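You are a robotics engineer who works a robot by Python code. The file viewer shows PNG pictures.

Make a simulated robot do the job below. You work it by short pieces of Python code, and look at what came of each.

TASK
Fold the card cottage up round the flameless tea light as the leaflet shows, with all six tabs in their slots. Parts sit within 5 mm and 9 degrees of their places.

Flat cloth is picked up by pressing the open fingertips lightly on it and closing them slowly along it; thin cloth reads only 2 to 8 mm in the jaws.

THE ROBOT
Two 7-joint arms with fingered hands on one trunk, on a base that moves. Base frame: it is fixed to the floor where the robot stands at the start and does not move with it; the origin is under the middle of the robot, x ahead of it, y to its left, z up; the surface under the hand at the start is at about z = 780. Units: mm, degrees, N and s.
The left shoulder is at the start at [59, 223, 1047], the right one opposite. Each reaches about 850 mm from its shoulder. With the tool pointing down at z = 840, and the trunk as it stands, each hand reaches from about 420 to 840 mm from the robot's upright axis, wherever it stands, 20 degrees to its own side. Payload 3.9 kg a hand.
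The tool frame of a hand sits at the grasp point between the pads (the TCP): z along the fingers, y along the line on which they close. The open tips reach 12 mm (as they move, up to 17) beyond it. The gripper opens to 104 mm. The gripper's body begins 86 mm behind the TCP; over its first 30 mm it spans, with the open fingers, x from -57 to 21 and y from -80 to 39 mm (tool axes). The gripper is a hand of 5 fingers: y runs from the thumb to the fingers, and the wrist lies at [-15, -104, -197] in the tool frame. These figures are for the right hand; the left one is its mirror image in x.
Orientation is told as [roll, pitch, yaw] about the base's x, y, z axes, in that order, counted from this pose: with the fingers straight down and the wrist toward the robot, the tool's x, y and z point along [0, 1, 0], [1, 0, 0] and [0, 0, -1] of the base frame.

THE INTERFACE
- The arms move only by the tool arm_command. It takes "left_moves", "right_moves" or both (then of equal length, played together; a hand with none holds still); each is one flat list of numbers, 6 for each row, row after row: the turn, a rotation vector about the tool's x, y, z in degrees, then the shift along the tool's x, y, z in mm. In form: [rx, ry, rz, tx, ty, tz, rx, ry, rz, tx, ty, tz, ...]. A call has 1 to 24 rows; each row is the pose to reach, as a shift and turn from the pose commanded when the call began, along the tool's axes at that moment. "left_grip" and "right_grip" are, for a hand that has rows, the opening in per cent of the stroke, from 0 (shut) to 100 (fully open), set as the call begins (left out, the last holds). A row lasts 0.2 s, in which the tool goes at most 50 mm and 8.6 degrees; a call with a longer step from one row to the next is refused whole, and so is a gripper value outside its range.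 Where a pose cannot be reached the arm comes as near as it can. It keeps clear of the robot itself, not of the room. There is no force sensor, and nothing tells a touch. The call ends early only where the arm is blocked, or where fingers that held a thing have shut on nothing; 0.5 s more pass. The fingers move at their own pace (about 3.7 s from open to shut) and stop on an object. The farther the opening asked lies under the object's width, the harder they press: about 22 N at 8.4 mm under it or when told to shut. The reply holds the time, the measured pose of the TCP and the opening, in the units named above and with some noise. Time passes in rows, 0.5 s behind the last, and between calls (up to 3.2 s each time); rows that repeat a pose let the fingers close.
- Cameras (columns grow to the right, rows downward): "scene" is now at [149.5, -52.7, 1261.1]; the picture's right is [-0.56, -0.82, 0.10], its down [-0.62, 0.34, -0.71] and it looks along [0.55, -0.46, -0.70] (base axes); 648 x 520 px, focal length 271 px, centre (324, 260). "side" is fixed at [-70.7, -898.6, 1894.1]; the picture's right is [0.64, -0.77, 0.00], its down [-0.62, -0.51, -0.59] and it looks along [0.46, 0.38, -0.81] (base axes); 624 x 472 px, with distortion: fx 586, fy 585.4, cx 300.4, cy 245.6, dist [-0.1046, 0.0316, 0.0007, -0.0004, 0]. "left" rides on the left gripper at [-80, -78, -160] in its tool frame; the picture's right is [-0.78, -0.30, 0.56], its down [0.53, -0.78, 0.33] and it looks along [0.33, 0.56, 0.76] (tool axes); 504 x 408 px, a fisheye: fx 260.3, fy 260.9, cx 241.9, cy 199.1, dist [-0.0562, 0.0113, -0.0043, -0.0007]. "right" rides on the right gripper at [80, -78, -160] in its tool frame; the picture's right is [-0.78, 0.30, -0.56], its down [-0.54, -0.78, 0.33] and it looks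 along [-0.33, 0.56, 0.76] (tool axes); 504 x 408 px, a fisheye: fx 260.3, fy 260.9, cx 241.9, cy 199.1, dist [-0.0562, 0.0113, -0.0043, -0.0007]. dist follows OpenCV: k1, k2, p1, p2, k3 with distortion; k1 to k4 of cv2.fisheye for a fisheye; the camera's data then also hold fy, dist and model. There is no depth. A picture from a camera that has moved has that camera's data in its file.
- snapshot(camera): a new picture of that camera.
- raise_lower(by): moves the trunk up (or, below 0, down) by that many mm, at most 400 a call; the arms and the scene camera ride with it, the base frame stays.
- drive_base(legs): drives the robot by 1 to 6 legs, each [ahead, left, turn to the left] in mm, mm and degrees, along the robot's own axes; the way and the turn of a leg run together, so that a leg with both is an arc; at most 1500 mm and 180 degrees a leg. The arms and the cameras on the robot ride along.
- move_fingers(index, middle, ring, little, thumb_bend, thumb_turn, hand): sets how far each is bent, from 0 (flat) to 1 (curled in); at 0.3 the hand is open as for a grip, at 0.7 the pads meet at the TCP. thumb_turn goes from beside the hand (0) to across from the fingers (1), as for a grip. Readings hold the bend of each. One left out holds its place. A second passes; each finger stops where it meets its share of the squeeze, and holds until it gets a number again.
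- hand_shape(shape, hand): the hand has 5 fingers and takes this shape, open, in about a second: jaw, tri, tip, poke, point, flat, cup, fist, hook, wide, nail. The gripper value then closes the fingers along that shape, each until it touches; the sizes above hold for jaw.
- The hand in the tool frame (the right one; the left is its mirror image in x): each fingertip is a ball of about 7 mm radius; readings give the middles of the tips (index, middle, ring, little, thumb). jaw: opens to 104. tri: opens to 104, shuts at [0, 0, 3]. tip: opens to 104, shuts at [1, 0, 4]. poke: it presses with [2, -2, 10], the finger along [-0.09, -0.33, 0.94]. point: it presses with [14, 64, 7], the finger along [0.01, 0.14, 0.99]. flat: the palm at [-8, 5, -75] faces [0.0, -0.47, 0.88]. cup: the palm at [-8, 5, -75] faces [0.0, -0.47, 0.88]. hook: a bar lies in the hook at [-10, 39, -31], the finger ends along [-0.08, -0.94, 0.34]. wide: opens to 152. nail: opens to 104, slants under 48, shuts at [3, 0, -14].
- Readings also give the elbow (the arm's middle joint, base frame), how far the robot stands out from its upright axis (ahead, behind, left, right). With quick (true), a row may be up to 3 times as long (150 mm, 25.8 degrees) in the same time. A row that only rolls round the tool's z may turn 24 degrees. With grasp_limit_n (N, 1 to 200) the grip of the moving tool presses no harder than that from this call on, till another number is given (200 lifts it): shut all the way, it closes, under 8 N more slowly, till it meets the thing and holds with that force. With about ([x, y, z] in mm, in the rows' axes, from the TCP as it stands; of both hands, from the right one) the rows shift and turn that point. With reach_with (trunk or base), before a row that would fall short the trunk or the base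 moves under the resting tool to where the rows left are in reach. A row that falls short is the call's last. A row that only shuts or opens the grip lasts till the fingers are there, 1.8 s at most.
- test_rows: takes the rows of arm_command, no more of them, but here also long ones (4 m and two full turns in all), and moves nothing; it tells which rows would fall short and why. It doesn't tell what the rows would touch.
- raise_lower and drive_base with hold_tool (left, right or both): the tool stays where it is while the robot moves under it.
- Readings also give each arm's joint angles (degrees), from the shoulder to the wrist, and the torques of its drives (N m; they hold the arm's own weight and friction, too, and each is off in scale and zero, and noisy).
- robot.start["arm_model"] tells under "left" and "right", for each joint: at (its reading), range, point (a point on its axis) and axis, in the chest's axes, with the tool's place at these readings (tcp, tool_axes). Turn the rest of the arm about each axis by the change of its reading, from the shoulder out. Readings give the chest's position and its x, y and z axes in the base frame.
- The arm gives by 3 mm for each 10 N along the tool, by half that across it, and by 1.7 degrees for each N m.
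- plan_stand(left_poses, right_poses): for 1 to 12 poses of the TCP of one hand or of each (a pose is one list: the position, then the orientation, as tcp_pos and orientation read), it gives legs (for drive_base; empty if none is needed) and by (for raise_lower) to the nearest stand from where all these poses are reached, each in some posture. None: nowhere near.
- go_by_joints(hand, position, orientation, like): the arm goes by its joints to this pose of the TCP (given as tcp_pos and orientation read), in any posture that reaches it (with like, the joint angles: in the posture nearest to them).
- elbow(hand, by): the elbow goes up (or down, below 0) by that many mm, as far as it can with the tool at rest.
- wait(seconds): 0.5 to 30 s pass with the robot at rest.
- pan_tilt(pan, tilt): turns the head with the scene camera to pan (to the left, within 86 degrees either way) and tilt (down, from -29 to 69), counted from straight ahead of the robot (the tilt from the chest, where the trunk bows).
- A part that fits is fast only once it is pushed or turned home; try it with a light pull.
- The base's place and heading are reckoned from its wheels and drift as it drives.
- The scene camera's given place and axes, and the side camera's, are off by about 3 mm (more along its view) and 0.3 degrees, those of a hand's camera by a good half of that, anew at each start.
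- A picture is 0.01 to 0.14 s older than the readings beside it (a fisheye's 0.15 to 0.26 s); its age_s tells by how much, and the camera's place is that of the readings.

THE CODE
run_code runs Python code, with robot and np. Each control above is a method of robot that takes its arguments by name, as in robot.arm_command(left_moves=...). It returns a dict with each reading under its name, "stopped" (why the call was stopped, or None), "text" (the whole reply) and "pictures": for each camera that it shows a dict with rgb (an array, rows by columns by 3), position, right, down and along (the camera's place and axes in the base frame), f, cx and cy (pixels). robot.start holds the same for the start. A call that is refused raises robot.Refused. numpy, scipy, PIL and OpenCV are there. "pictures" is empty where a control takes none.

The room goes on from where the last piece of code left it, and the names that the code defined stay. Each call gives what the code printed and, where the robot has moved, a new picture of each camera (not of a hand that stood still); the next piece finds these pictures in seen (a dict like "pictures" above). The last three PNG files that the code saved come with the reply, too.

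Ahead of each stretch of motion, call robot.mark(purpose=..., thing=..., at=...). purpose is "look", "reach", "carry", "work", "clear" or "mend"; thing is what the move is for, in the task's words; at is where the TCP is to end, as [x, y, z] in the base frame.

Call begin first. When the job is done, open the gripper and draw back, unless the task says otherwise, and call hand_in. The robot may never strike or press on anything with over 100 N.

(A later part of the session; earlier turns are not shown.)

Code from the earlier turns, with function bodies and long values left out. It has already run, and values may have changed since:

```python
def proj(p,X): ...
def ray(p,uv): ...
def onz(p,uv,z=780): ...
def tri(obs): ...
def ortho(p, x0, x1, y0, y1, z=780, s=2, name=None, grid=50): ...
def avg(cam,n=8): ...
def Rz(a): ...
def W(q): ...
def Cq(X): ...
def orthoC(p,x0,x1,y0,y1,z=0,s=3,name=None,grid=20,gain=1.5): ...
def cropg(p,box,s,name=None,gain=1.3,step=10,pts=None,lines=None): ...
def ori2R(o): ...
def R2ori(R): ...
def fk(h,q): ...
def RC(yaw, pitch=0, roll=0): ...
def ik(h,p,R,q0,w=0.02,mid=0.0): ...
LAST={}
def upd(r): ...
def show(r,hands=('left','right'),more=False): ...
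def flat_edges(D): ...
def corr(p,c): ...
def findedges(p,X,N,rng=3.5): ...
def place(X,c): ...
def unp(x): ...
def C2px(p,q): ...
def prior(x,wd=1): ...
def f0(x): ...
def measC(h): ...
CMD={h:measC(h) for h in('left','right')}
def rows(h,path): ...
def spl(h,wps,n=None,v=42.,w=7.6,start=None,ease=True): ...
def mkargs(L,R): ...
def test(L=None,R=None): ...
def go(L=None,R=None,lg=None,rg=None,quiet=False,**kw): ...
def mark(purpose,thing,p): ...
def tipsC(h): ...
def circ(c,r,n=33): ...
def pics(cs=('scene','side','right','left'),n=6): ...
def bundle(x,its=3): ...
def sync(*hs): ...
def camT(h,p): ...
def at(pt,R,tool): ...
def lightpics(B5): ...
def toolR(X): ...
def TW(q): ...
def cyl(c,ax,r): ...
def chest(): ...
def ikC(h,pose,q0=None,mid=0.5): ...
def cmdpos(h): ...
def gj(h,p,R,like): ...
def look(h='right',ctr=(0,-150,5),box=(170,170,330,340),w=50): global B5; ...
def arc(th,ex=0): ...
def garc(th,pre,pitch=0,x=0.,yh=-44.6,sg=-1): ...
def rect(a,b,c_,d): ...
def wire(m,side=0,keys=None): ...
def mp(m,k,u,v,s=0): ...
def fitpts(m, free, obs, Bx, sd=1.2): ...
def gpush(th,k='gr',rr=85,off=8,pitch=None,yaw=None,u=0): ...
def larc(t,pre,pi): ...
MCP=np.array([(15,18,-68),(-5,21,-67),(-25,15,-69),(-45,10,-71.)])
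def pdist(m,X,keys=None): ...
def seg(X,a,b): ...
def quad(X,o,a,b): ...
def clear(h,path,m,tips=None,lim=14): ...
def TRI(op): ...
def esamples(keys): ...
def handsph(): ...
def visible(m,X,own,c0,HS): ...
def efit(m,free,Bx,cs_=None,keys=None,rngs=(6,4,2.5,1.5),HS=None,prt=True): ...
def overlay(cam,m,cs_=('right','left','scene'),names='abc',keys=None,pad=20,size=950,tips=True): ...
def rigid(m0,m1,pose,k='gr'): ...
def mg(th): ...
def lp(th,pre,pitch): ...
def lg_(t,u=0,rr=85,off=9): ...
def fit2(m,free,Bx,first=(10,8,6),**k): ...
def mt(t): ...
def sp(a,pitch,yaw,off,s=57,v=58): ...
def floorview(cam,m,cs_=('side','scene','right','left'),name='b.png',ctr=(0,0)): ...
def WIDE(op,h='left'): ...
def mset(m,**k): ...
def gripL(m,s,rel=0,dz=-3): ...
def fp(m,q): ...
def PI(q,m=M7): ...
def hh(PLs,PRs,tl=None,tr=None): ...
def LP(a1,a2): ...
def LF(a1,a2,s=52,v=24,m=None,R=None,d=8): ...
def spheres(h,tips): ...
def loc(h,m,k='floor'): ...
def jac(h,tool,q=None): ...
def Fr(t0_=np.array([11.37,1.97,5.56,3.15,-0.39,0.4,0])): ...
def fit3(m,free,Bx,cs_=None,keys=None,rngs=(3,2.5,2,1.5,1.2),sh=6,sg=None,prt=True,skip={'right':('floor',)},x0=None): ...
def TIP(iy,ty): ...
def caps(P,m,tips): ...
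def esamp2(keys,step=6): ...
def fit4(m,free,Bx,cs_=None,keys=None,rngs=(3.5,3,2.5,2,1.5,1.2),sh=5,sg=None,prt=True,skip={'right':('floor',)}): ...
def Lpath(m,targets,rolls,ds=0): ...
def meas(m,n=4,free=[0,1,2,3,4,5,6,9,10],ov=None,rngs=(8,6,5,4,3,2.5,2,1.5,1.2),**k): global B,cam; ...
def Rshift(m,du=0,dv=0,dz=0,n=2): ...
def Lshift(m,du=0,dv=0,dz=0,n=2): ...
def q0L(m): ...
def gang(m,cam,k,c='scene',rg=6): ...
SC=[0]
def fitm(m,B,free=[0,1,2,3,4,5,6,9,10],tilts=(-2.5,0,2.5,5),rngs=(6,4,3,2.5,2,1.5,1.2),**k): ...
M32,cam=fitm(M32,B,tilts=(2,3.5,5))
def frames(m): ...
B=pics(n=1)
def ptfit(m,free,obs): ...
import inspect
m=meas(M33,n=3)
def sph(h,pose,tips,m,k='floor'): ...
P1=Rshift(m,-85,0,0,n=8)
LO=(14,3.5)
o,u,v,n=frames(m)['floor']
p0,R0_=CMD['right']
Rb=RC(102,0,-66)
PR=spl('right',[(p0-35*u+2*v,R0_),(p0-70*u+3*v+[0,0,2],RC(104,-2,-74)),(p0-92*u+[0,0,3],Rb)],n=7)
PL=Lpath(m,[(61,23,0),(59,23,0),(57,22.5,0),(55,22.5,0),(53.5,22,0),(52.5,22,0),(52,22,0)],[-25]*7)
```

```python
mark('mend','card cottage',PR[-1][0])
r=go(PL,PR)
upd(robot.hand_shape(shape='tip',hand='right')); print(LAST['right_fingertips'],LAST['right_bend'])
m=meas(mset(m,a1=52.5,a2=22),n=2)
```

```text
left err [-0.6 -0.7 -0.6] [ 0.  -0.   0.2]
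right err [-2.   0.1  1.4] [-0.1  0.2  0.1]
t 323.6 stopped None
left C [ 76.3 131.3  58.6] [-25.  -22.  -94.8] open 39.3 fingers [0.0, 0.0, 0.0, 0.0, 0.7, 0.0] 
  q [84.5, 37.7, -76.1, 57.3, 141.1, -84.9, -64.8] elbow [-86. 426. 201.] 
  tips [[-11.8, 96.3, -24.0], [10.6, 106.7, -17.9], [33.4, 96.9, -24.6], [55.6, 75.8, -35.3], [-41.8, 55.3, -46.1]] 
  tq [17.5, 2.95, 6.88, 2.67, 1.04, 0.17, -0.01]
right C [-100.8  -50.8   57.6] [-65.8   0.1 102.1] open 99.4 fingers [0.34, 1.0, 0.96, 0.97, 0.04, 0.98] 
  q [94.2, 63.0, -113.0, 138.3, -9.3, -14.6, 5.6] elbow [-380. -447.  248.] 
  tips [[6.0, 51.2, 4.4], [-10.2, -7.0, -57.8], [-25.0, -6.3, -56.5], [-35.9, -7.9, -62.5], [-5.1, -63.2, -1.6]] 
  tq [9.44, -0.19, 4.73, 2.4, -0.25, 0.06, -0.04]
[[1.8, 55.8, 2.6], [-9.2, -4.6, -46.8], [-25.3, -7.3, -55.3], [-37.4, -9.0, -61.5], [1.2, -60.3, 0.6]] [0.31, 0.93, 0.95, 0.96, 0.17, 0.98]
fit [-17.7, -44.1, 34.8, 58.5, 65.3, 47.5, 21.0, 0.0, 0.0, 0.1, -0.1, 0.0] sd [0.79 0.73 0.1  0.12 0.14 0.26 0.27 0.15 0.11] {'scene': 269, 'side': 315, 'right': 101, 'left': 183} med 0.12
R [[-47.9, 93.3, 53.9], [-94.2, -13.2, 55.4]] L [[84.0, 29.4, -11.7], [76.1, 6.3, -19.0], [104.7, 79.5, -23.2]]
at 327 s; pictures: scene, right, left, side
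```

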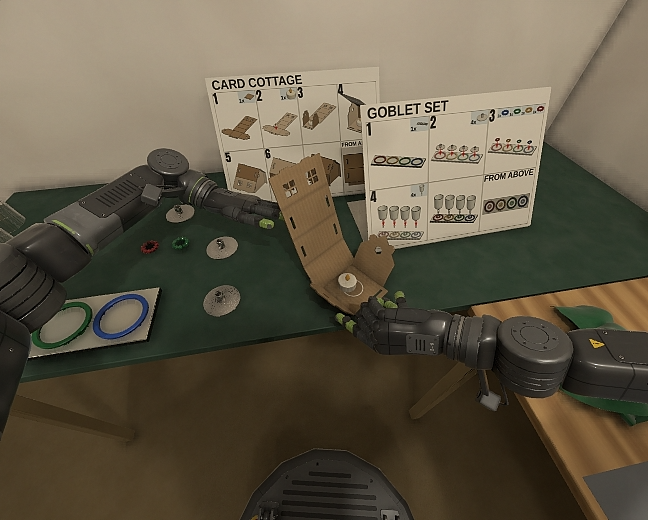

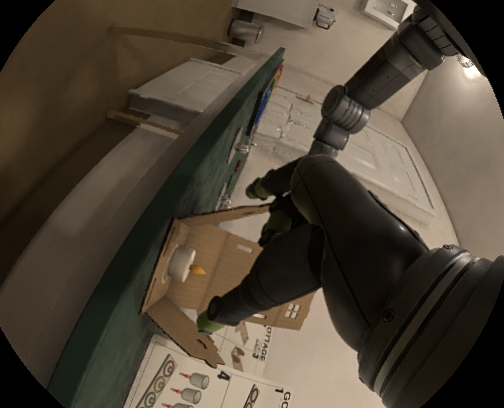

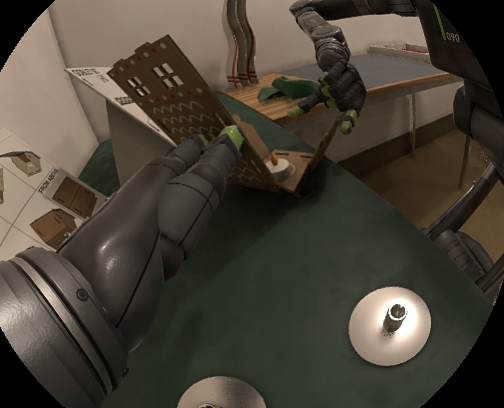

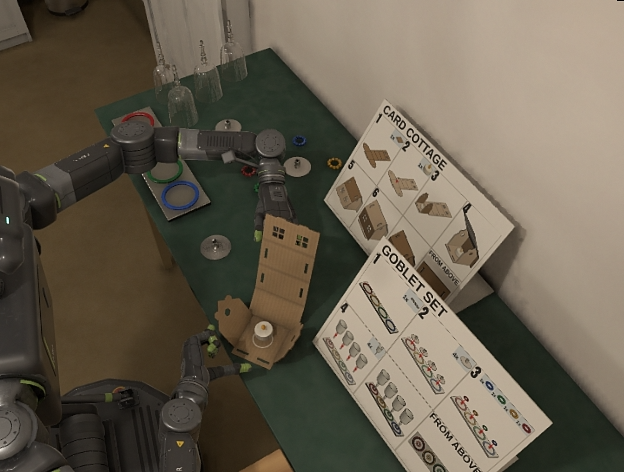

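```python
M35=m.copy(); print(robot.start['arm_model']['right']['range'])
floorview(cam,m,('side','scene'),ctr=(14,3.5))
def TP(op): t=TIP(op/2+7,-op/2-8); t[1]=[-9,-4.6,-47]; return t
for yw,ro,op,(uu,vv) in[(105,-55,30,(-40,-7)),(112,-55,30,(-40,-7)),(115,-45,36,(-38,-5)),(115,-45,48,(-38,-1)),(120,-40,48,(-38,0)),(125,-35,48,(-36,0))]:
    ps=at(fp(m,(uu,vv,8)),RC(yw,0,ro),[1,0,4]); q,e,J=ikC('right',ps); print(yw,ro,op,q.round(0),np.round(e,1),J[3].round(0)); clear('right',[ps],m,TP(op),lim=10)
mT=mset(m,x=-3,y=-3,yaw=8)
for yw,ro in[(105,-45),(115,-45),(125,-45),(110,-35),(120,-35),(105,-25)]:
    ps=at(fp(mT,(14,3.5,10)),RC(yw,0,ro),[1,0,4]); q,e,J=ikC('right',ps); print('light',yw,ro,q.round(0),np.round(e,1),J[3].round(0)); clear('right',[ps],mT,TP(48),lim=10)
```

```text
[[-66.0, 170.0], [-23.0, 147.0], [-147.0, 147.0], [2.0, 144.0], [-164.0, 164.0], [-115.0, 115.0], [-172.0, 172.0]]
105 -55 30 [ 106.   54. -125.  121.   -3.    1.   13.] 0.0 [-332. -426.  280.]
right {'floor': (-0.4, 'iT', 0), 'gl': (6.8, 'im', 0), 'table': (1.6, 'iT', 0)}
112 -55 30 [ 106.   54. -124.  117.  -11.   11.   18.] 0.0 [-331. -426.  280.]
right {'floor': (-0.4, 'iT', 0), 'gl': (9.9, 'iD', 0), 'gr': (8.8, 't1.0', 0), 'table': (1.6, 'iT', 0)}
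115 -45 36 [ 116.   46. -132.  113.  -13.   18.   32.] 0.0 [-301. -403.  323.]
right {'floor': (-0.3, 'iT', 0), 'gl': (7.6, 'iD', 0), 'gr': (7.5, 't1.0', 0), 'table': (1.6, 'iT', 0)}
115 -45 48 [ 117.   46. -133.  114.  -13.   17.   32.] 0.0 [-299. -402.  324.]
right {'floor': (-0.3, 'iT', 0), 'gl': (0.7, 'iD', 0), 'gr': (5.7, 't1.0', 0), 'table': (1.6, 'iT', 0)}
120 -40 48 [ 117.   43. -132.  109.  -18.   27.   39.] 0.0 [-287. -391.  332.]
right {'floor': (-0.3, 'iT', 0), 'gl': (1.1, 'iD', 0), 'gr': (5.5, 't0.8', 0), 'table': (1.6, 'iT', 0)}
125 -35 48 [ 117.   39. -130.  104.  -20.   36.   43.] 0.0 [-271. -378.  335.]
right {'floor': (-0.2, 'iT', 0), 'gl': (2.4, 'iD', 0), 'gr': (1.4, 't0.8', 0), 'table': (1.7, 'iT', 0)}
light 105 -45 [ 90.  39. -96. 108.  85. -25. -67.] 0.0 [-263. -375.  218.]
right {'floor': (1.7, 'iT', 0), 'gl': (0.5, 'iD', 0), 'gr': (2.6, 't0.8', 0), 'table': (3.7, 'iT', 0), 'flame': (4.6, 'mD', 0), 'light': (4.5, 't1.0', 0)}
light 115 -45 [ 114.   30. -128.  102.   -5.   15.   33.] 0.0 [-232. -342.  325.]
right {'floor': (1.7, 'iT', 0), 'gl': (3.5, 'iD', 0), 'gr': (0.4, 't0.5', 0), 'table': (3.7, 'iT', 0), 'flame': (4.6, 'mD', 0), 'light': (4.5, 't1.0', 0)}
light 125 -45 [ 110.   30. -123.   96.  -13.   29.   33.] 0.0 [-230. -343.  307.]
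right {'floor': (1.7, 'iT', 0), 'gl': (7.4, 'iD', 0), 'gr': (-8.3, 'palm', 0), 'back': (9.8, 't1.0', 0), 'table': (3.7, 'iT', 0), 'flame': (4.6, 'mD', 0), 'light': (4.5, 't1.0', 0)}
light 110 -35 [ 121.   23. -134.  100.   -2.   17.   46.] 0.0 [-218. -308.  363.]
right {'floor': (1.8, 'iT', 0), 'gl': (2.6, 'iD', 0), 'gr': (3.5, 't0.8', 0), 'table': (3.7, 'iT', 0), 'flame': (1.7, 'mD', 0), 'light': (4.5, 't1.0', 0)}
light 120 -35 [ 116.   24. -129.   94.  -12.   29.   46.] 0.0 [-216. -316.  342.]
right {'floor': (1.8, 'iT', 0), 'gl': (5.9, 'iD', 0), 'gr': (1.4, 'palm', 0), 'table': (3.7, 'iT', 0), 'flame': (1.7, 'mD', 0), 'light': (4.5, 't1.0', 0)}
light 105 -25 [ 82.  30. -78.  96.  96. -55. -68.] 0.0 [-237. -338.  183.]
right {'floor': (1.8, 't1.0', 0), 'gl': (2.0, 'iD', 0), 'gr': (4.8, 't0.8', 0), 'table': (3.8, 'iT', 0), 'flame': (-0.4, 'mD', 0), 'light': (4.5, 't1.0', 0)}
at 327 s; pictures: b.png
```

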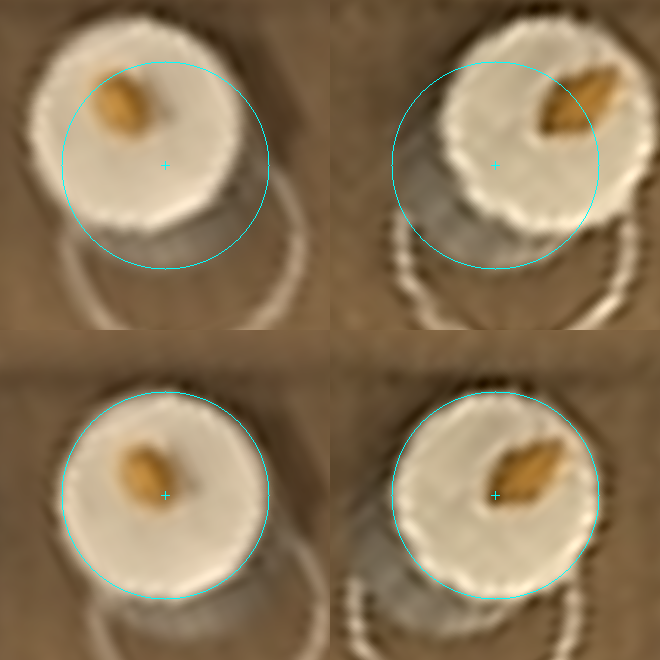

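```python
o,u,v,n=frames(m)['floor']; p0,R0_=CMD['right']
Rp=RC(101,0,-62)
hov=at(fp(m,(-37,-10,17)),Rp,[1,0,4])
PR=spl('right',[(p0-8*u-12*v+[0,0,8],RC(103,0,-65)),(p0-8*u-35*v+[0,0,8],RC(103,0,-64)),(hov[0]-32*u+[0,0,32],RC(102,0,-63))],n=6)
PR2=spl('right',[(hov[0]-12*u+[0,0,8],Rp),hov],n=6,start=PR[-1])
clear('right',PR,m,TP(100)); clear('right',PR,m,TP(65)); clear('right',PR2[:2],m,TP(65)); clear('right',PR2[:4],m,TP(50)); clear('right',PR2,m,TP(38));clear('right',PR2,m,TP(30))
print([ikC('right',p)[0].round(0).tolist() for p in (PR[1],PR[-1],PR2[-1])])
print(robot.test_rows(**mkargs(None,PR+PR2))['text'])
```

```text
right {'gl': (6.8, 'iT', 0)}
right {'gl': (7.4, 'iT', 0)}
right {}
right {'gl': (11.7, 'im', 3), 'gr': (13.1, 't1.0', 3)}
right {'floor': (8.6, 'iT', 5), 'gl': (6.2, 'iP', 5), 'gr': (8.5, 't1.0', 5), 'table': (10.5, 'iT', 5)}
right {'floor': (8.6, 'iT', 5), 'gl': (7.0, 'iP', 5), 'gr': (11.3, 't1.0', 5), 'table': (10.5, 'iT', 5)}
[[100.0, 66.0, -116.0, 137.0, -4.0, -9.0, 2.0], [103.0, 65.0, -119.0, 130.0, -5.0, -3.0, 6.0], [93.0, 58.0, -112.0, 125.0, -6.0, -6.0, 6.0]]
every row is in reach
right fingertips at the last pose, as now bent (base frame): [[299.0, -437.0, 798.0], [251.0, -490.0, 831.0], [251.0, -493.0, 849.0], [250.0, -495.0, 862.0], [280.0, -552.0, 800.0]]
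at 329 s; pictures: scene, side
```

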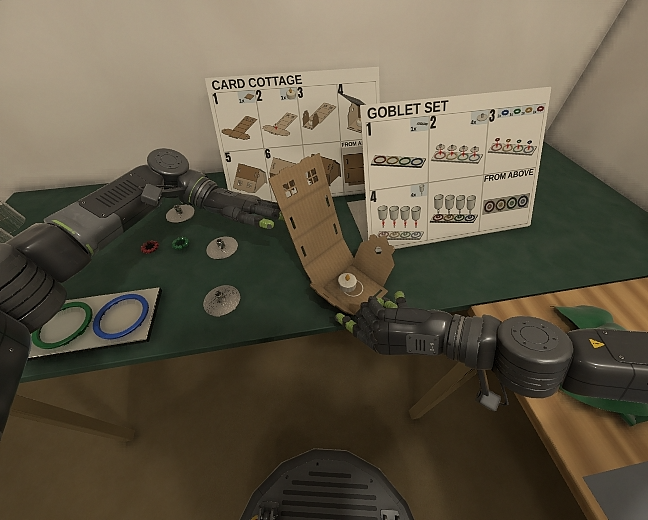

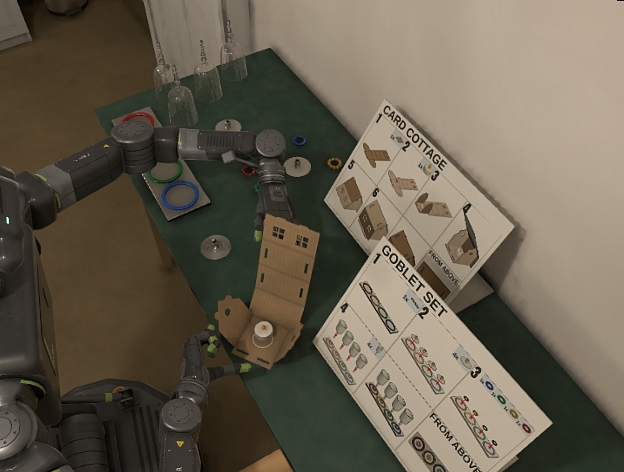

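```python
PR=spl('right',[(p0-8*u-12*v+[0,0,8],RC(102,0,-65)),(p0-8*u-35*v+[0,0,8],RC(101,0,-64)),(hov[0]-32*u+[0,0,32],RC(101,0,-63))],n=7)
PR2=spl('right',[(hov[0]-12*u+[0,0,8],Rp),hov],n=7,start=PR[-1])
mark('mend','card cottage',hov[0])
r=go(None,PR+PR2,rg=31,grasp_limit_n=4)
m=meas(m,n=2); print(loc('right',m))
cropg(cam['right'],(120,180,300,340),5.5,'a.png',gain=1.7,step=20,pts=W(np.vstack([tipsC('right')[[0,4]],tipsC('right')[[0,4]]*[1,1,0]+[0,0,2]])))
T0=np.array(LAST['right_joint torques'])
```

```text
right err [0.8 1.2 0.4] [-0.   0.2  0.1]
t 332.5 stopped None
right C [-44.7 -72.8  21.1] [-61.8   0.  101.1] open 35.0 tip [0.58, 0.93, 0.95, 0.96, 0.56, 1.0] 
  q [94.2, 57.9, -113.1, 124.8, -4.2, -6.5, 5.2] elbow [-352. -438.  244.] 
  tips [[-0.1, 23.0, 4.4], [-9.2, -4.6, -46.8], [-25.2, -6.5, -56.0], [-35.0, -8.0, -62.4], [-0.5, -24.4, 2.9]] 
  tq [10.85, 0.0, 6.03, 2.2, -0.27, 0.1, 0.02]
fit [-18.4, -44.0, 34.9, 58.1, 65.3, 47.6, 21.0, 0.0, 0.0, -0.0, -0.1, 0.0] sd [0.78 0.73 0.1  0.13 0.15 0.27 0.27 0.16 0.11] {'scene': 261, 'side': 278, 'right': 58, 'left': 173} med 0.14
R [[-25.2, 10.9, 18.2], [-45.3, -32.1, 19.2]] L [[84.4, 28.8, -12.1], [76.4, 5.8, -19.4], [105.1, 78.9, -23.6]]
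[[-25.2  10.9  18.2]
 [-73.7   2.   50.4]
 [-74.9   0.4  68.9]
 [-76.5  -0.6  80.5]
 [-45.3 -32.1  19.2]]
at 333 s; pictures: scene, right, side, a.png
```

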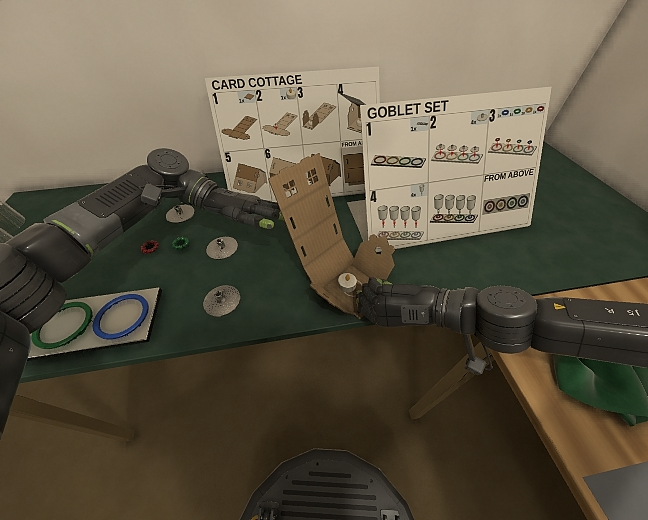

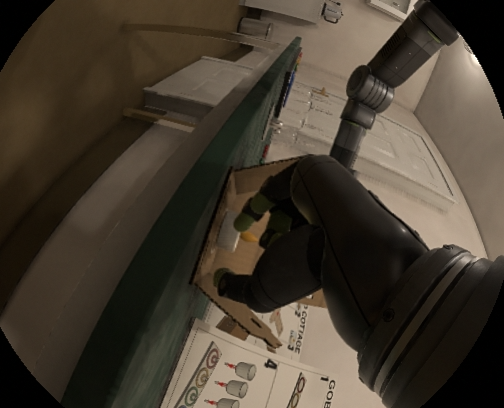

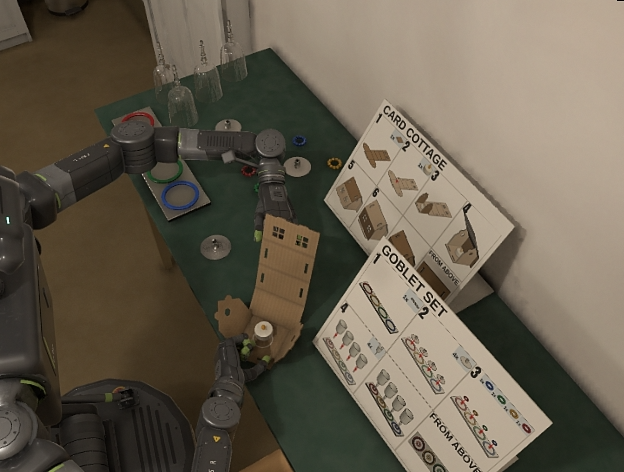

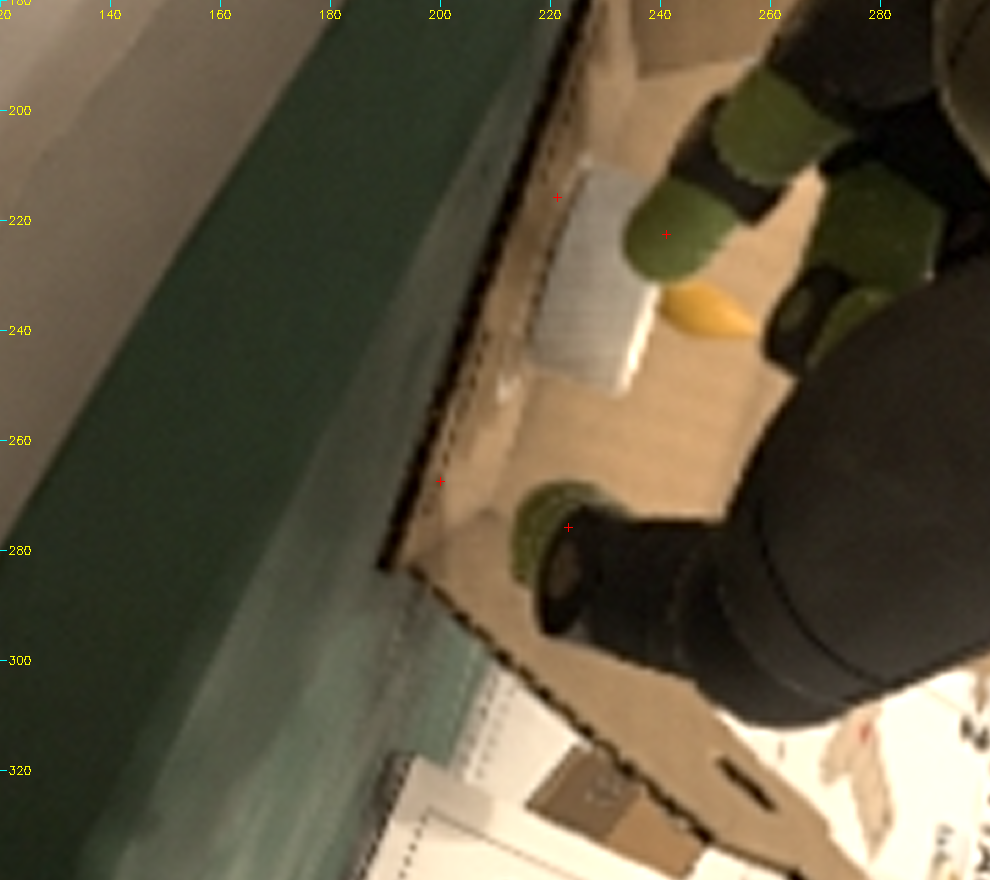

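```python
M36=m.copy(); mT=mset(m,x=-8,y=0,yaw=4,tilt=0,roll=0)
dn=Rshift(m,0,2,-13.5,n=3); pin=dn[-1]
ts=[0,0,0,.08,.2,.32,.4]
ms=[M36+(mT-M36)*t for t in ts]
PR=dn+[rigid(M36,mm,pin,'floor') for mm in ms[3:]]
PL=[LF(47.6+2*t,21,s=84.4-5*t,v=28.8,d=12-2*t,m=mm,R=RC(-95,-22,-25)) for t,mm in zip(ts,ms)]
clear('left',PL,ms); print(ikC('left',LF(49.6,21,s=79.4,v=28.8,d=10,m=mT,R=RC(-95,-22,-25)))[:2])
mark('mend','card cottage',PR[-1][0])
r=go(PL,PR); print(Fr(T0))
m=meas(ms[-1],n=2); print(ms[-1].round(1))
```

```text
left {'r1': (12.1, 'iT', 6), 'r2': (0.5, 'iT', 6)}
(array([ 85.83514307,  25.94679531, -71.08066853,  36.11886326, 135.50417465, -94.06458664, -69.22551089]), np.float64(0.004369701348504723))
left err [-1.2 -0.1 -1.6] [ 0.  -0.   0.3]
right err [-0.7  0.1  3.5] [ 0.2 -0.3 -0. ]
t 334.4 stopped None
left C [ 94.  127.1  55.9] [-25.  -22.  -94.7] open 39.3 fingers [0.0, 0.0, 0.0, 0.0, 0.7, 0.0] 
  q [85.5, 33.2, -75.7, 48.9, 140.3, -88.3, -66.9] elbow [-75. 402. 201.] 
  tips [[-11.8, 96.3, -24.0], [10.6, 106.7, -17.9], [33.4, 96.9, -24.6], [55.6, 75.8, -35.3], [-41.8, 55.3, -46.1]] 
  tq [17.86, 2.0, 6.45, 2.98, 1.11, 0.16, 0.06]
right C [-48.5 -47.9  10.8] [-62.3  -0.3  88.6] open 30.1 tip [0.61, 0.96, 0.97, 0.98, 0.58, 1.0] 
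  q [84.0, 51.7, -106.4, 130.9, -9.4, -31.5, 10.4] elbow [-329. -418.  201.] 
  tips [[0.2, 18.7, 3.2], [-8.9, -3.9, -50.9], [-24.8, -6.3, -59.2], [-36.3, -8.5, -64.7], [-0.7, -21.4, 1.9]] 
  tq [8.09, -0.11, 2.97, 2.2, 0.14, 0.25, 0.21]
[ 1.9 -0.3  4.6]
fit [-13.7, -27.9, 28.6, 53.6, 67.3, 42.1, 25.9, 0.0, 0.0, 0.2, -0.2, 0.0] sd [0.86 0.8  0.12 0.18 0.24 0.41 0.41 0.2  0.14] {'scene': 262, 'side': 77, 'right': 24, 'left': 86} med 0.2
R [[-28.4, 13.9, 8.4], [-49.0, -20.5, 9.5]] L [[83.0, 18.1, -5.5], [76.1, -4.3, -15.2], [101.8, 69.9, -11.6]]
[-14.2 -26.4  22.5  58.1  65.3  47.6  21.    0.    0.   -0.   -0.1   0. ]
at 334 s; pictures: scene, right, left, side
```

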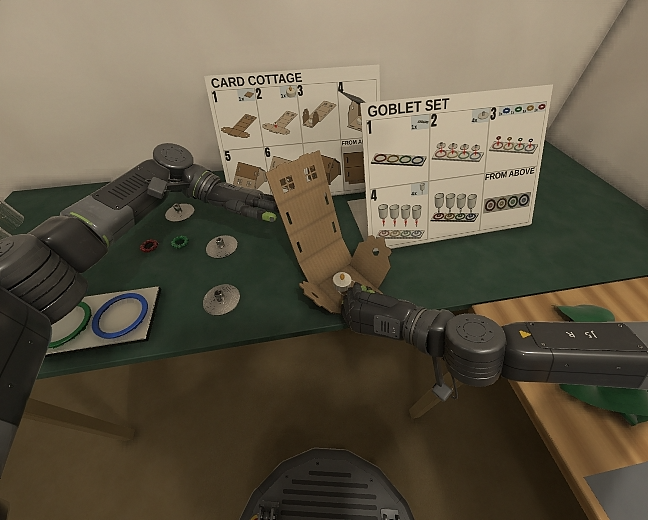

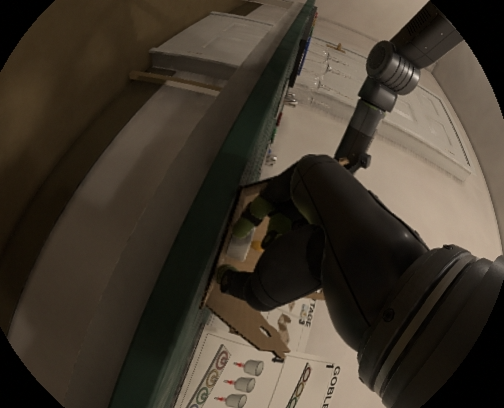

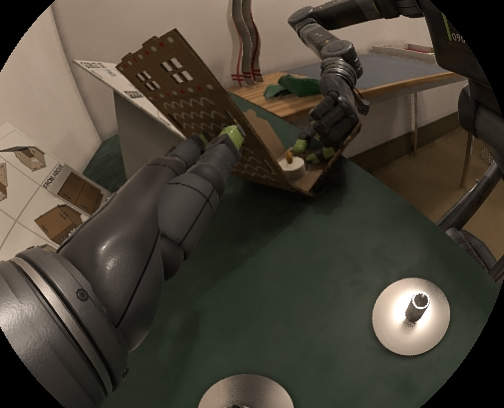

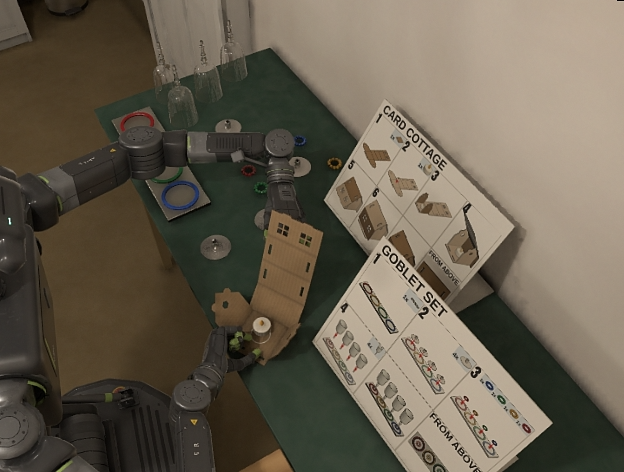

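```python
def multi(m0,starts,free=[0,1,2],rngs=(10,8,6,5,4,3,2.5,2,1.5,1.2)):
    best=None
    for s_ in starts:
        mm,cc=fit4(mset(m0,**s_),free,B,rngs=rngs); 
        if best is None or SC>best[0]: best=(SC,mm,cc)
    return best
sc,m,cam=multi(M36,[dict(x=-16,y=-22,yaw=28),dict(x=-18,y=-25,yaw=30)]); print(sc,m.round(1),loc('right',m)[[0,4]],loc('left',m,'r1')[[0,1,4]])
cropg(cam['right'],(140,170,320,330),5.5,'a.png',gain=2.2,step=20,pts=W(tipsC('right')[[0,4]]))
overlay(cam,m,cs_=('side',),names='b',size=800)
```

```text
fit [-16.0, -28.5, 30.1, 58.1, 65.3, 47.6, 21.0, 0.0, 0.0, -0.0, -0.1, 0.0] sd [0.72 0.73 0.11] {'scene': 226, 'side': 239, 'right': 22, 'left': 172} med 0.19
fit [-17.5, -29.2, 30.0, 58.1, 65.3, 47.6, 21.0, 0.0, 0.0, -0.0, -0.1, 0.0] sd [0.7  0.72 0.11] {'scene': 227, 'side': 239, 'right': 22, 'left': 171} med 0.19
[538.7357042364465] [-16.  -28.5  30.1  58.1  65.3  47.6  21.    0.    0.   -0.   -0.1   0. ] [[-25.7  14.    8.4]
 [-47.3 -19.8   9.5]] [[ 82.   14.4 -13.5]
 [ 74.8  -8.2 -22.6]
 [101.1  65.9 -21. ]]
at 334 s; pictures: a.png, b.png
```

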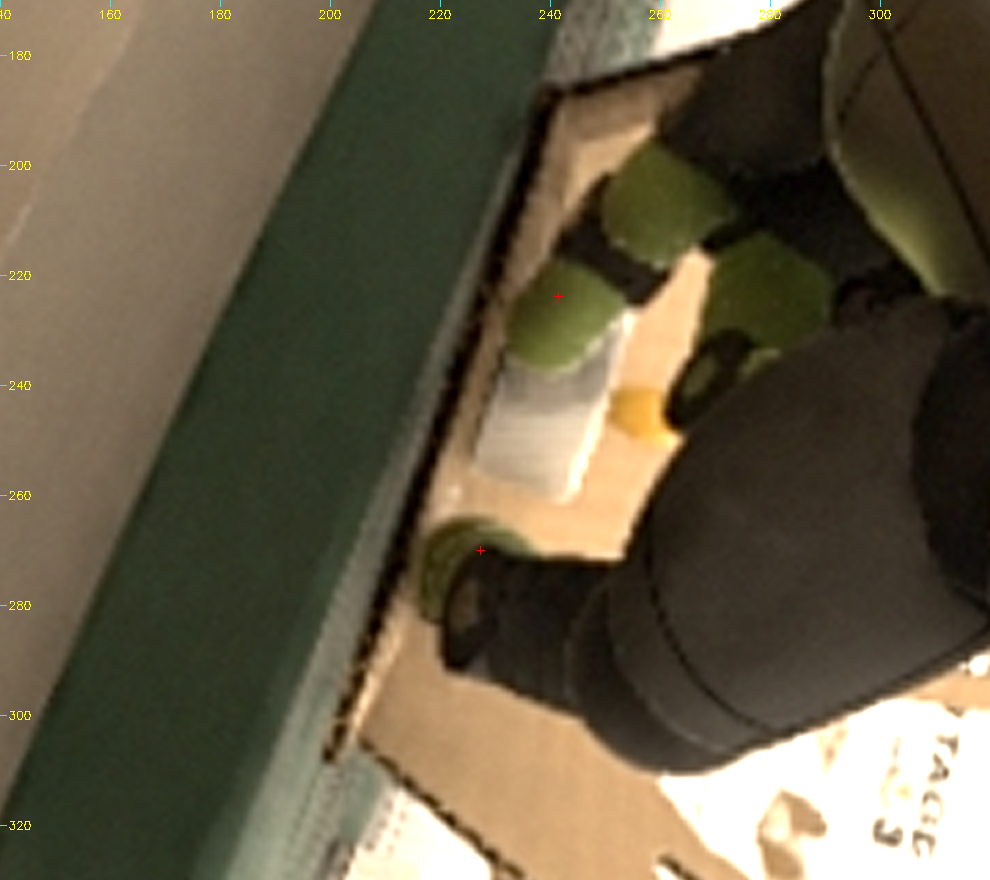

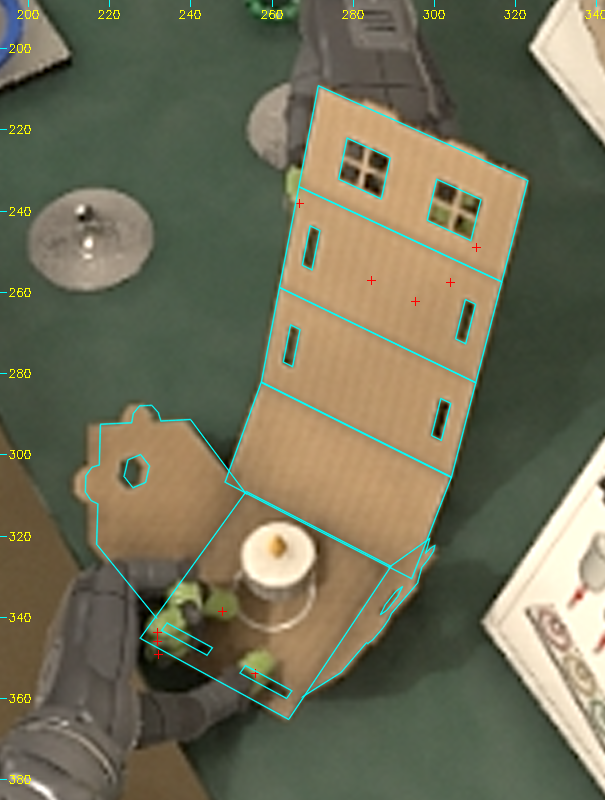

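```python
M37=m.copy(); mT=mset(m,x=-8,y=-2,yaw=4,tilt=0,roll=0)
IT=np.array([0,19,3.2]); ti=CMD['right'][0]+CMD['right'][1]@IT
pin=at(ti+[0,0,-.5],RC(89.5,-3.5,-62),IT)
ts=[0,.08,.22,.36,.5,.58]
ms=[M37+(mT-M37)*t for t in ts]
PR=[rigid(M37,mm,pin,'floor') for mm in ms]
PL=[LF(47.6+t,21,s=82-3*t,v=14.4+13*t,d=13.5-2*t,m=mm,R=RC(-95,-22,-25)) for t,mm in zip(ts,ms)]
mark('mend','card cottage',PR[-1][0])
r=go(PL,PR,quiet=True); print(Fr(T0))
B=pics(n=2); tI=tipsC('right')[0]
def st(yaw,q=(-25.7,14)): c=tI-Rz(yaw)@[*q,0]; return dict(x=c[0],y=c[1],yaw=yaw)
def multi(m0,starts,free=[0,1,2],rngs=(10,8,6,5,4,3,2.5,2,1.5,1.2)):
    best=None
    for s_ in starts:
        mm,cc=fit4(mset(m0,**s_),free,B,rngs=rngs)
        if best is None or SC[0]>best[0]: best=(SC[0],mm,cc)
    return best
sc,m,cam=multi(M37,[st(16),st(20),st(24)]); print(sc,m.round(1),loc('right',m)[[0,4]],loc('left',m,'r1')[[0,1,4]])
```

```text
left err [-0.3 -0.2  0.4] [ 0.  -0.   0.3]
right err [ 0.9 -0.2  4.8] [ 0.1 -0.3  0. ]
[6.1 1.4 1.7]
fit [-11.0, -17.0, 20.7, 58.1, 65.3, 47.6, 21.0, 0.0, 0.0, -0.0, -0.1, 0.0] sd [0.76 0.72 0.12] {'scene': 219, 'side': 207, 'right': 37, 'left': 155} med 0.18
fit [-9.7, -11.1, 20.7, 58.1, 65.3, 47.6, 21.0, 0.0, 0.0, -0.0, -0.1, 0.0] sd [0.71 0.72 0.12] {'scene': 221, 'side': 198, 'right': 29, 'left': 160} med 0.2
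fit [-11.1, -10.7, 20.6, 58.1, 65.3, 47.6, 21.0, 0.0, 0.0, -0.0, -0.1, 0.0] sd [0.72 0.72 0.12] {'scene': 220, 'side': 198, 'right': 26, 'left': 159} med 0.2
525.6857372042498 [-11.  -17.   20.7  58.1  65.3  47.6  21.    0.    0.   -0.   -0.1   0. ] [[-20.   20.8   9.8]
 [-46.  -16.5  10.3]] [[ 80.8  13.7 -12.4]
 [ 74.9  -7.6 -24.9]
 [ 96.8  66.8 -11.9]]
at 336 s; pictures: scene, right, left, side
```

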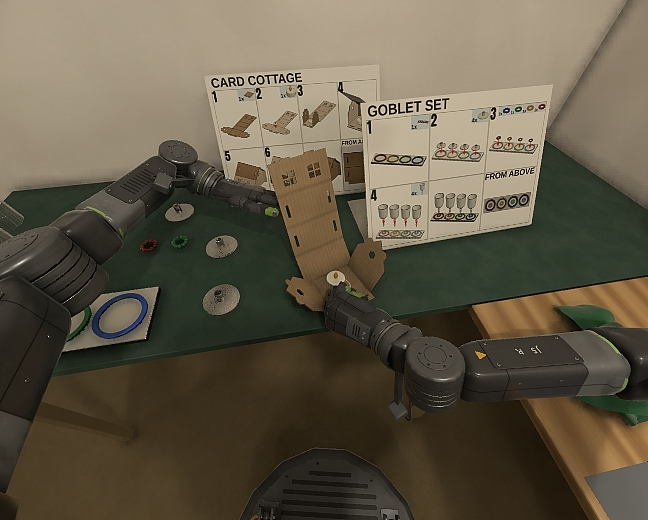

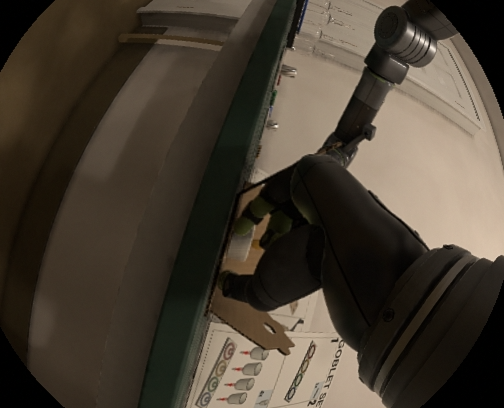

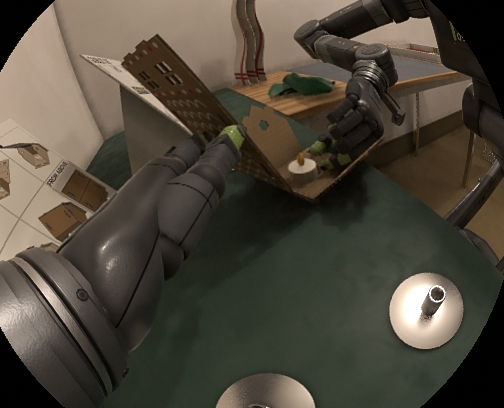

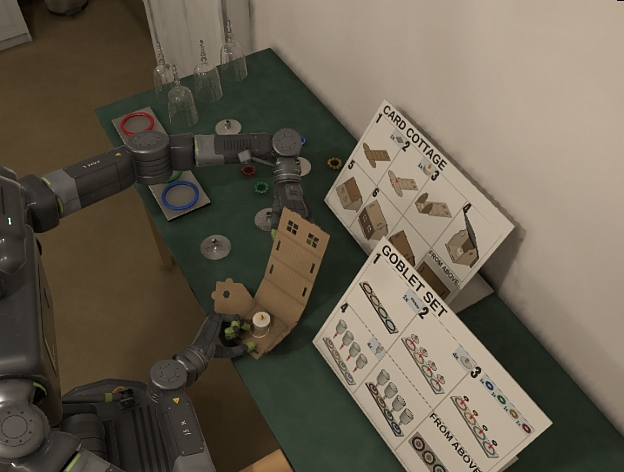

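```python
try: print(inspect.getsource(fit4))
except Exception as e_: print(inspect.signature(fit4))
overlay(B,m,cs_=('side','left'),names='ab',size=700,keys=['floor','gl','gr','back'])
clear('right',[measC('right')],m); print(LAST['right_joint angles'],LAST['right_fingertips'])
```

```text
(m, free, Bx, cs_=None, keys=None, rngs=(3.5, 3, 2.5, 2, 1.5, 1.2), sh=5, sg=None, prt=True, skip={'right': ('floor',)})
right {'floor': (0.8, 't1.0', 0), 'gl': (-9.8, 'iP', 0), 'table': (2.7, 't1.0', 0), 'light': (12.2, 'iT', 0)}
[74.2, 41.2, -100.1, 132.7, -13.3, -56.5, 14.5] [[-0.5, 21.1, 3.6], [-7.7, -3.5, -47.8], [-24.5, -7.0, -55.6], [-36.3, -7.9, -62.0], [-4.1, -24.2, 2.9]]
at 336 s; pictures: a.png, b.png
```

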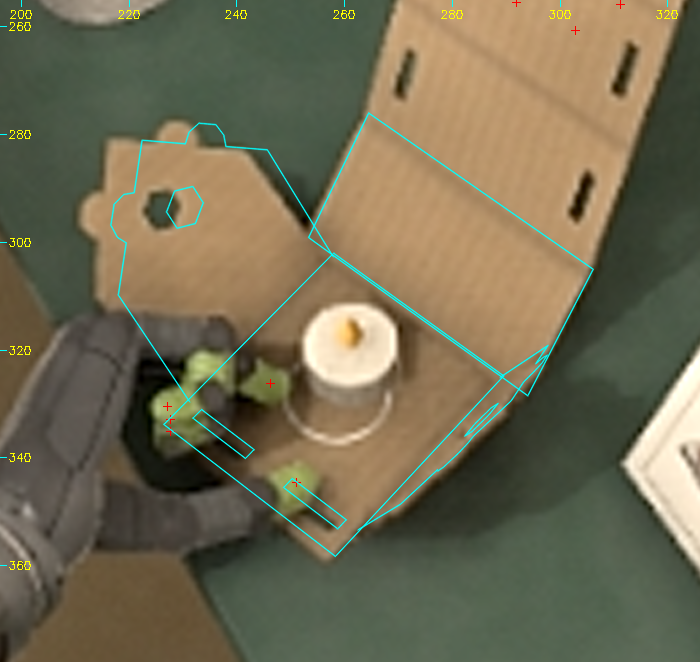

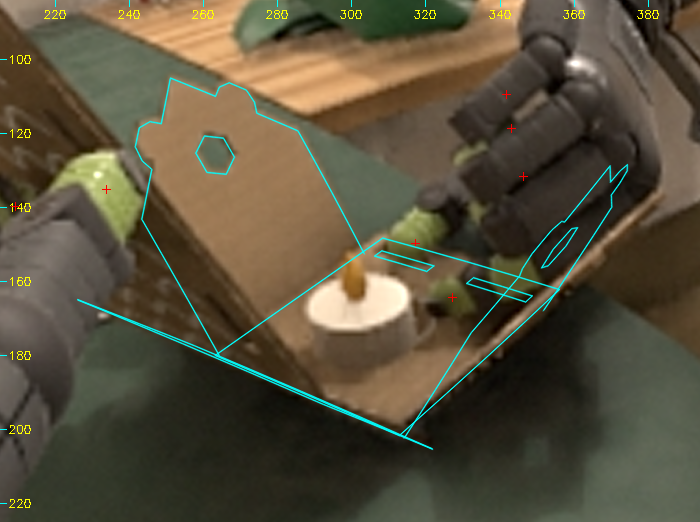

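```python
M38=mset(m,gl=53); rp=fp(M38,(40,0,0)); c=rp-Rz(5)@[40,0,0]; mT=mset(M38,x=c[0],y=c[1],yaw=5)
Rq=RC(105,0,-58); IT=np.array([0,22,4.])
for vv in(38,41,44): clear('right',[at(fp(mT,(-32,vv,14)),Rq,IT)],mT,TP(31),lim=8)
ti=tipsC('right')[0]
w1=at(ti+[-2,-3,6],RC(78,-1,-61),IT); w2=at(fp(M38,(-32,30,15)),RC(103,0,-58),IT); w3=at(fp(mT,(-32,42,14)),Rq,IT)
PR=spl('right',[w1,w2],n=6); PR2=spl('right',[w3],n=5,start=w2)
clear('right',PR[1:],M38,TP(31),lim=8); print(mT.round(1),[ikC('right',p)[0].round(0).tolist() for p in (w2,w3)])
```

```text
right {'floor': (4.7, 'iT', 0), 'gl': (-2.2, 'iD', 0), 'table': (6.5, 'iT', 0)}
right {'floor': (4.7, 'iT', 0), 'gl': (-4.3, 'iD', 0), 'table': (6.5, 'iT', 0)}
right {'floor': (4.7, 'iT', 0), 'gl': (-6.0, 'iD', 0), 'table': (6.5, 'iT', 0)}
right {'floor': (5.7, 'iT', 4), 'gl': (-2.3, 'iP', 0), 'table': (7.6, 'iT', 4)}
[-13.4  -6.3   5.   53.   65.3  47.6  21.    0.    0.   -0.   -0.1   0. ] [[99.0, 49.0, -117.0, 126.0, -0.0, -13.0, 9.0], [98.0, 43.0, -115.0, 124.0, 1.0, -15.0, 9.0]]
at 336 s; pictures: none, as the robot has not moved
```

```python
w2=at(fp(M38,(-32,24,15)),RC(102,0,-58),IT); w3=at(fp(mT,(-32,37,14)),Rq,IT)
PR=spl('right',[w1,w2],n=6)+spl('right',[w3],n=5,start=w2)
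PL=spl('left',[LF(47.6,21,s=79,v=27,d=11.5,m=mT,R=RC(-95,-22,-25))],n=8)
mark('mend','card cottage',PR[-1][0])
r=go(PL,PR,quiet=True)
B=pics(n=2)
def st(yaw): c=rp-Rz(yaw)@[40,0,0]; return dict(x=c[0],y=c[1],yaw=yaw)
sc,m,cam=multi(M38,[st(5),st(10),st(15)],free=[0,1,2,3]); print(sc,m.round(1),loc('right',m)[[0,4]],loc('left',m,'r1')[[0,1,4]])
overlay(B,m,cs_=('side',),names='a',size=600,keys=['floor','gl','gr','back'])
```

```text
left err [-1.2 -0.8 -1.2] [ 0.2 -0.   0.2]
right err [-0.  -0.  -0.6] [ 0.1 -0.1 -0.3]
fit [-15.8, -9.9, 11.4, 50.0, 65.3, 47.6, 21.0, 0.0, 0.0, -0.0, -0.1, 0.0] sd [0.68 0.7  0.1  0.15] {'scene': 237, 'side': 174, 'right': 61, 'left': 162} med 0.25
fit [-15.9, -9.7, 11.4, 50.0, 65.3, 47.6, 21.0, 0.0, 0.0, -0.0, -0.1, 0.0] sd [0.69 0.71 0.11 0.15] {'scene': 238, 'side': 176, 'right': 56, 'left': 159} med 0.26
fit [-15.8, -9.9, 11.4, 50.0, 65.3, 47.6, 21.0, 0.0, 0.0, -0.0, -0.1, 0.0] sd [0.68 0.7  0.1  0.15] {'scene': 237, 'side': 175, 'right': 60, 'left': 161} med 0.25
490.0545625627311 [-15.8  -9.9  11.4  50.   65.3  47.6  21.    0.    0.   -0.   -0.1   0. ] [[-24.5  44.   13.8]
 [-23.   -2.5  13.7]] [[ 77.9  15.8 -15. ]
 [ 73.2  -3.7 -30.6]
 [ 90.9  69.   -6.5]]
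at 339 s; pictures: scene, right, left, side, a.png
```

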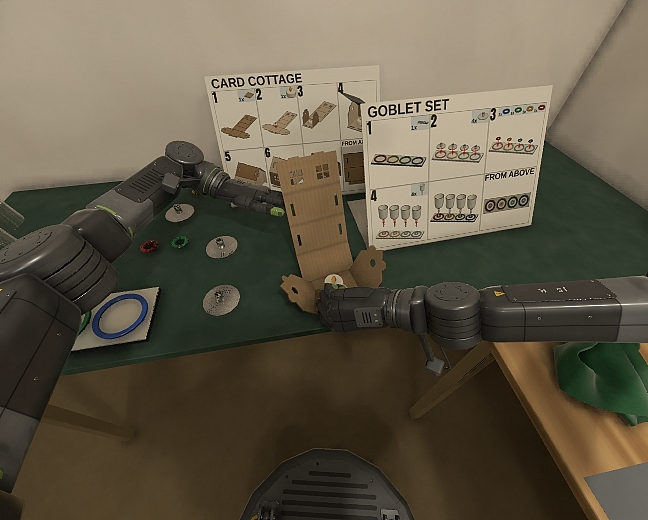

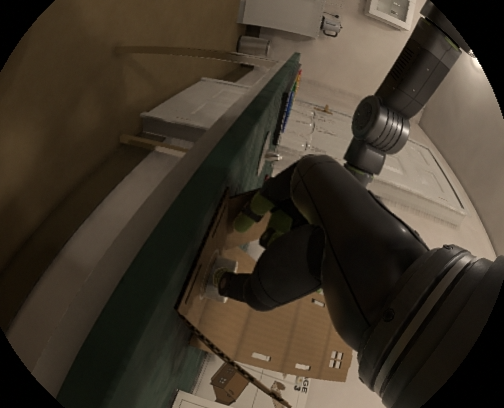

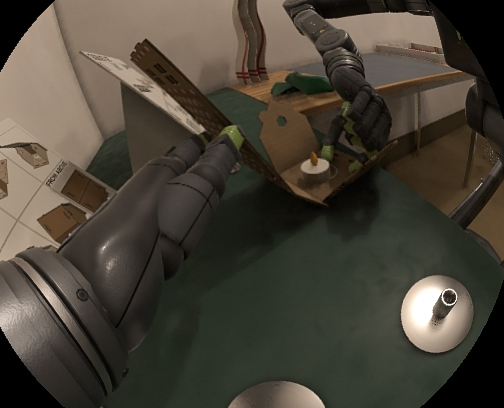

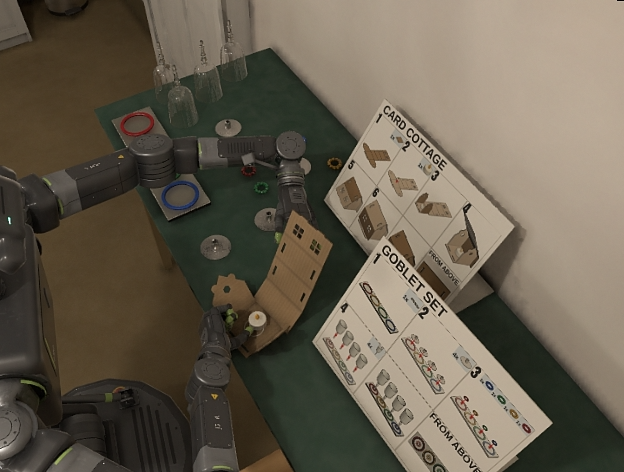

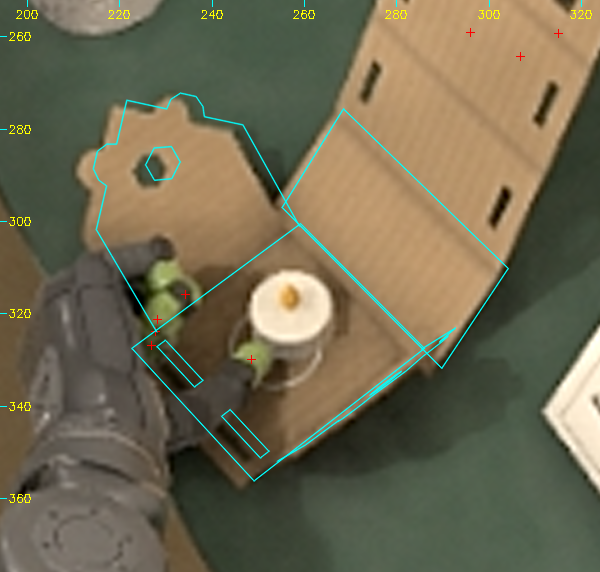

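```python
m=meas(m,n=2,free=[0,1,2,3,4,5,6,9,10]); M39=m.copy()
floorview(cam,m,('side','left'),ctr=(14,3.5))
for yw,ro in[(105,-50),(105,-55),(108,-52),(102,-48)]:
    ps=at(fp(m,(14,3.5,12)),RC(yw,0,ro),[0,-.7,3.5]); print(yw,ro,ikC('right',ps)[0].round(0)); clear('right',[ps],mset(m,gl=53),TP(48),lim=10)
```

```text
fit [-23.5, -9.5, 11.6, 50.8, 65.2, 45.2, 20.5, 0.0, 0.0, -0.0, 0.2, 0.0] sd [0.88 0.75 0.11 0.16 0.19 0.24 0.23 0.15 0.1 ] {'scene': 241, 'side': 234, 'right': 69, 'left': 200} med 0.16
R [[-17.0, 42.3, 13.3], [-15.6, -4.2, 13.5]] L [[82.1, 14.3, -15.7], [78.3, -5.4, -31.4], [94.5, 67.5, -6.8]]
105 -50 [ 110.   37. -124.  116.   19.   -5.    6.]
right {'floor': (2.4, 'iT', 0), 'gl': (0.3, 'iD', 0), 'gr': (3.8, 't0.8', 0), 'table': (4.7, 'iT', 0), 'flame': (6.9, 'mD', 0), 'light': (3.8, 't1.0', 0)}
105 -55 [ 102.   41. -118.  117.   14.   -8.    1.]
right {'floor': (2.4, 'iT', 0), 'gl': (-0.3, 'iD', 0), 'gr': (3.1, 't0.8', 0), 'table': (4.6, 'iT', 0), 'flame': (8.5, 'mD', 0), 'light': (3.8, 't1.0', 0)}
108 -52 [ 109.   38. -124.  115.   14.   -2.    6.]
right {'floor': (2.4, 'iT', 0), 'gl': (0.7, 'iD', 0), 'gr': (3.0, 't0.8', 0), 'table': (4.7, 'iT', 0), 'flame': (7.5, 'mD', 0), 'light': (3.8, 't1.0', 0)}
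102 -48 [ 110.   36. -124.  116.   23.   -9.    5.]
right {'floor': (2.4, 'iT', 0), 'gl': (-0.0, 'iD', 0), 'gr': (4.6, 't0.8', 0), 'table': (4.7, 'iT', 0), 'flame': (6.3, 'mD', 0), 'light': (3.8, 't1.0', 0)}
at 339 s; pictures: b.png
```

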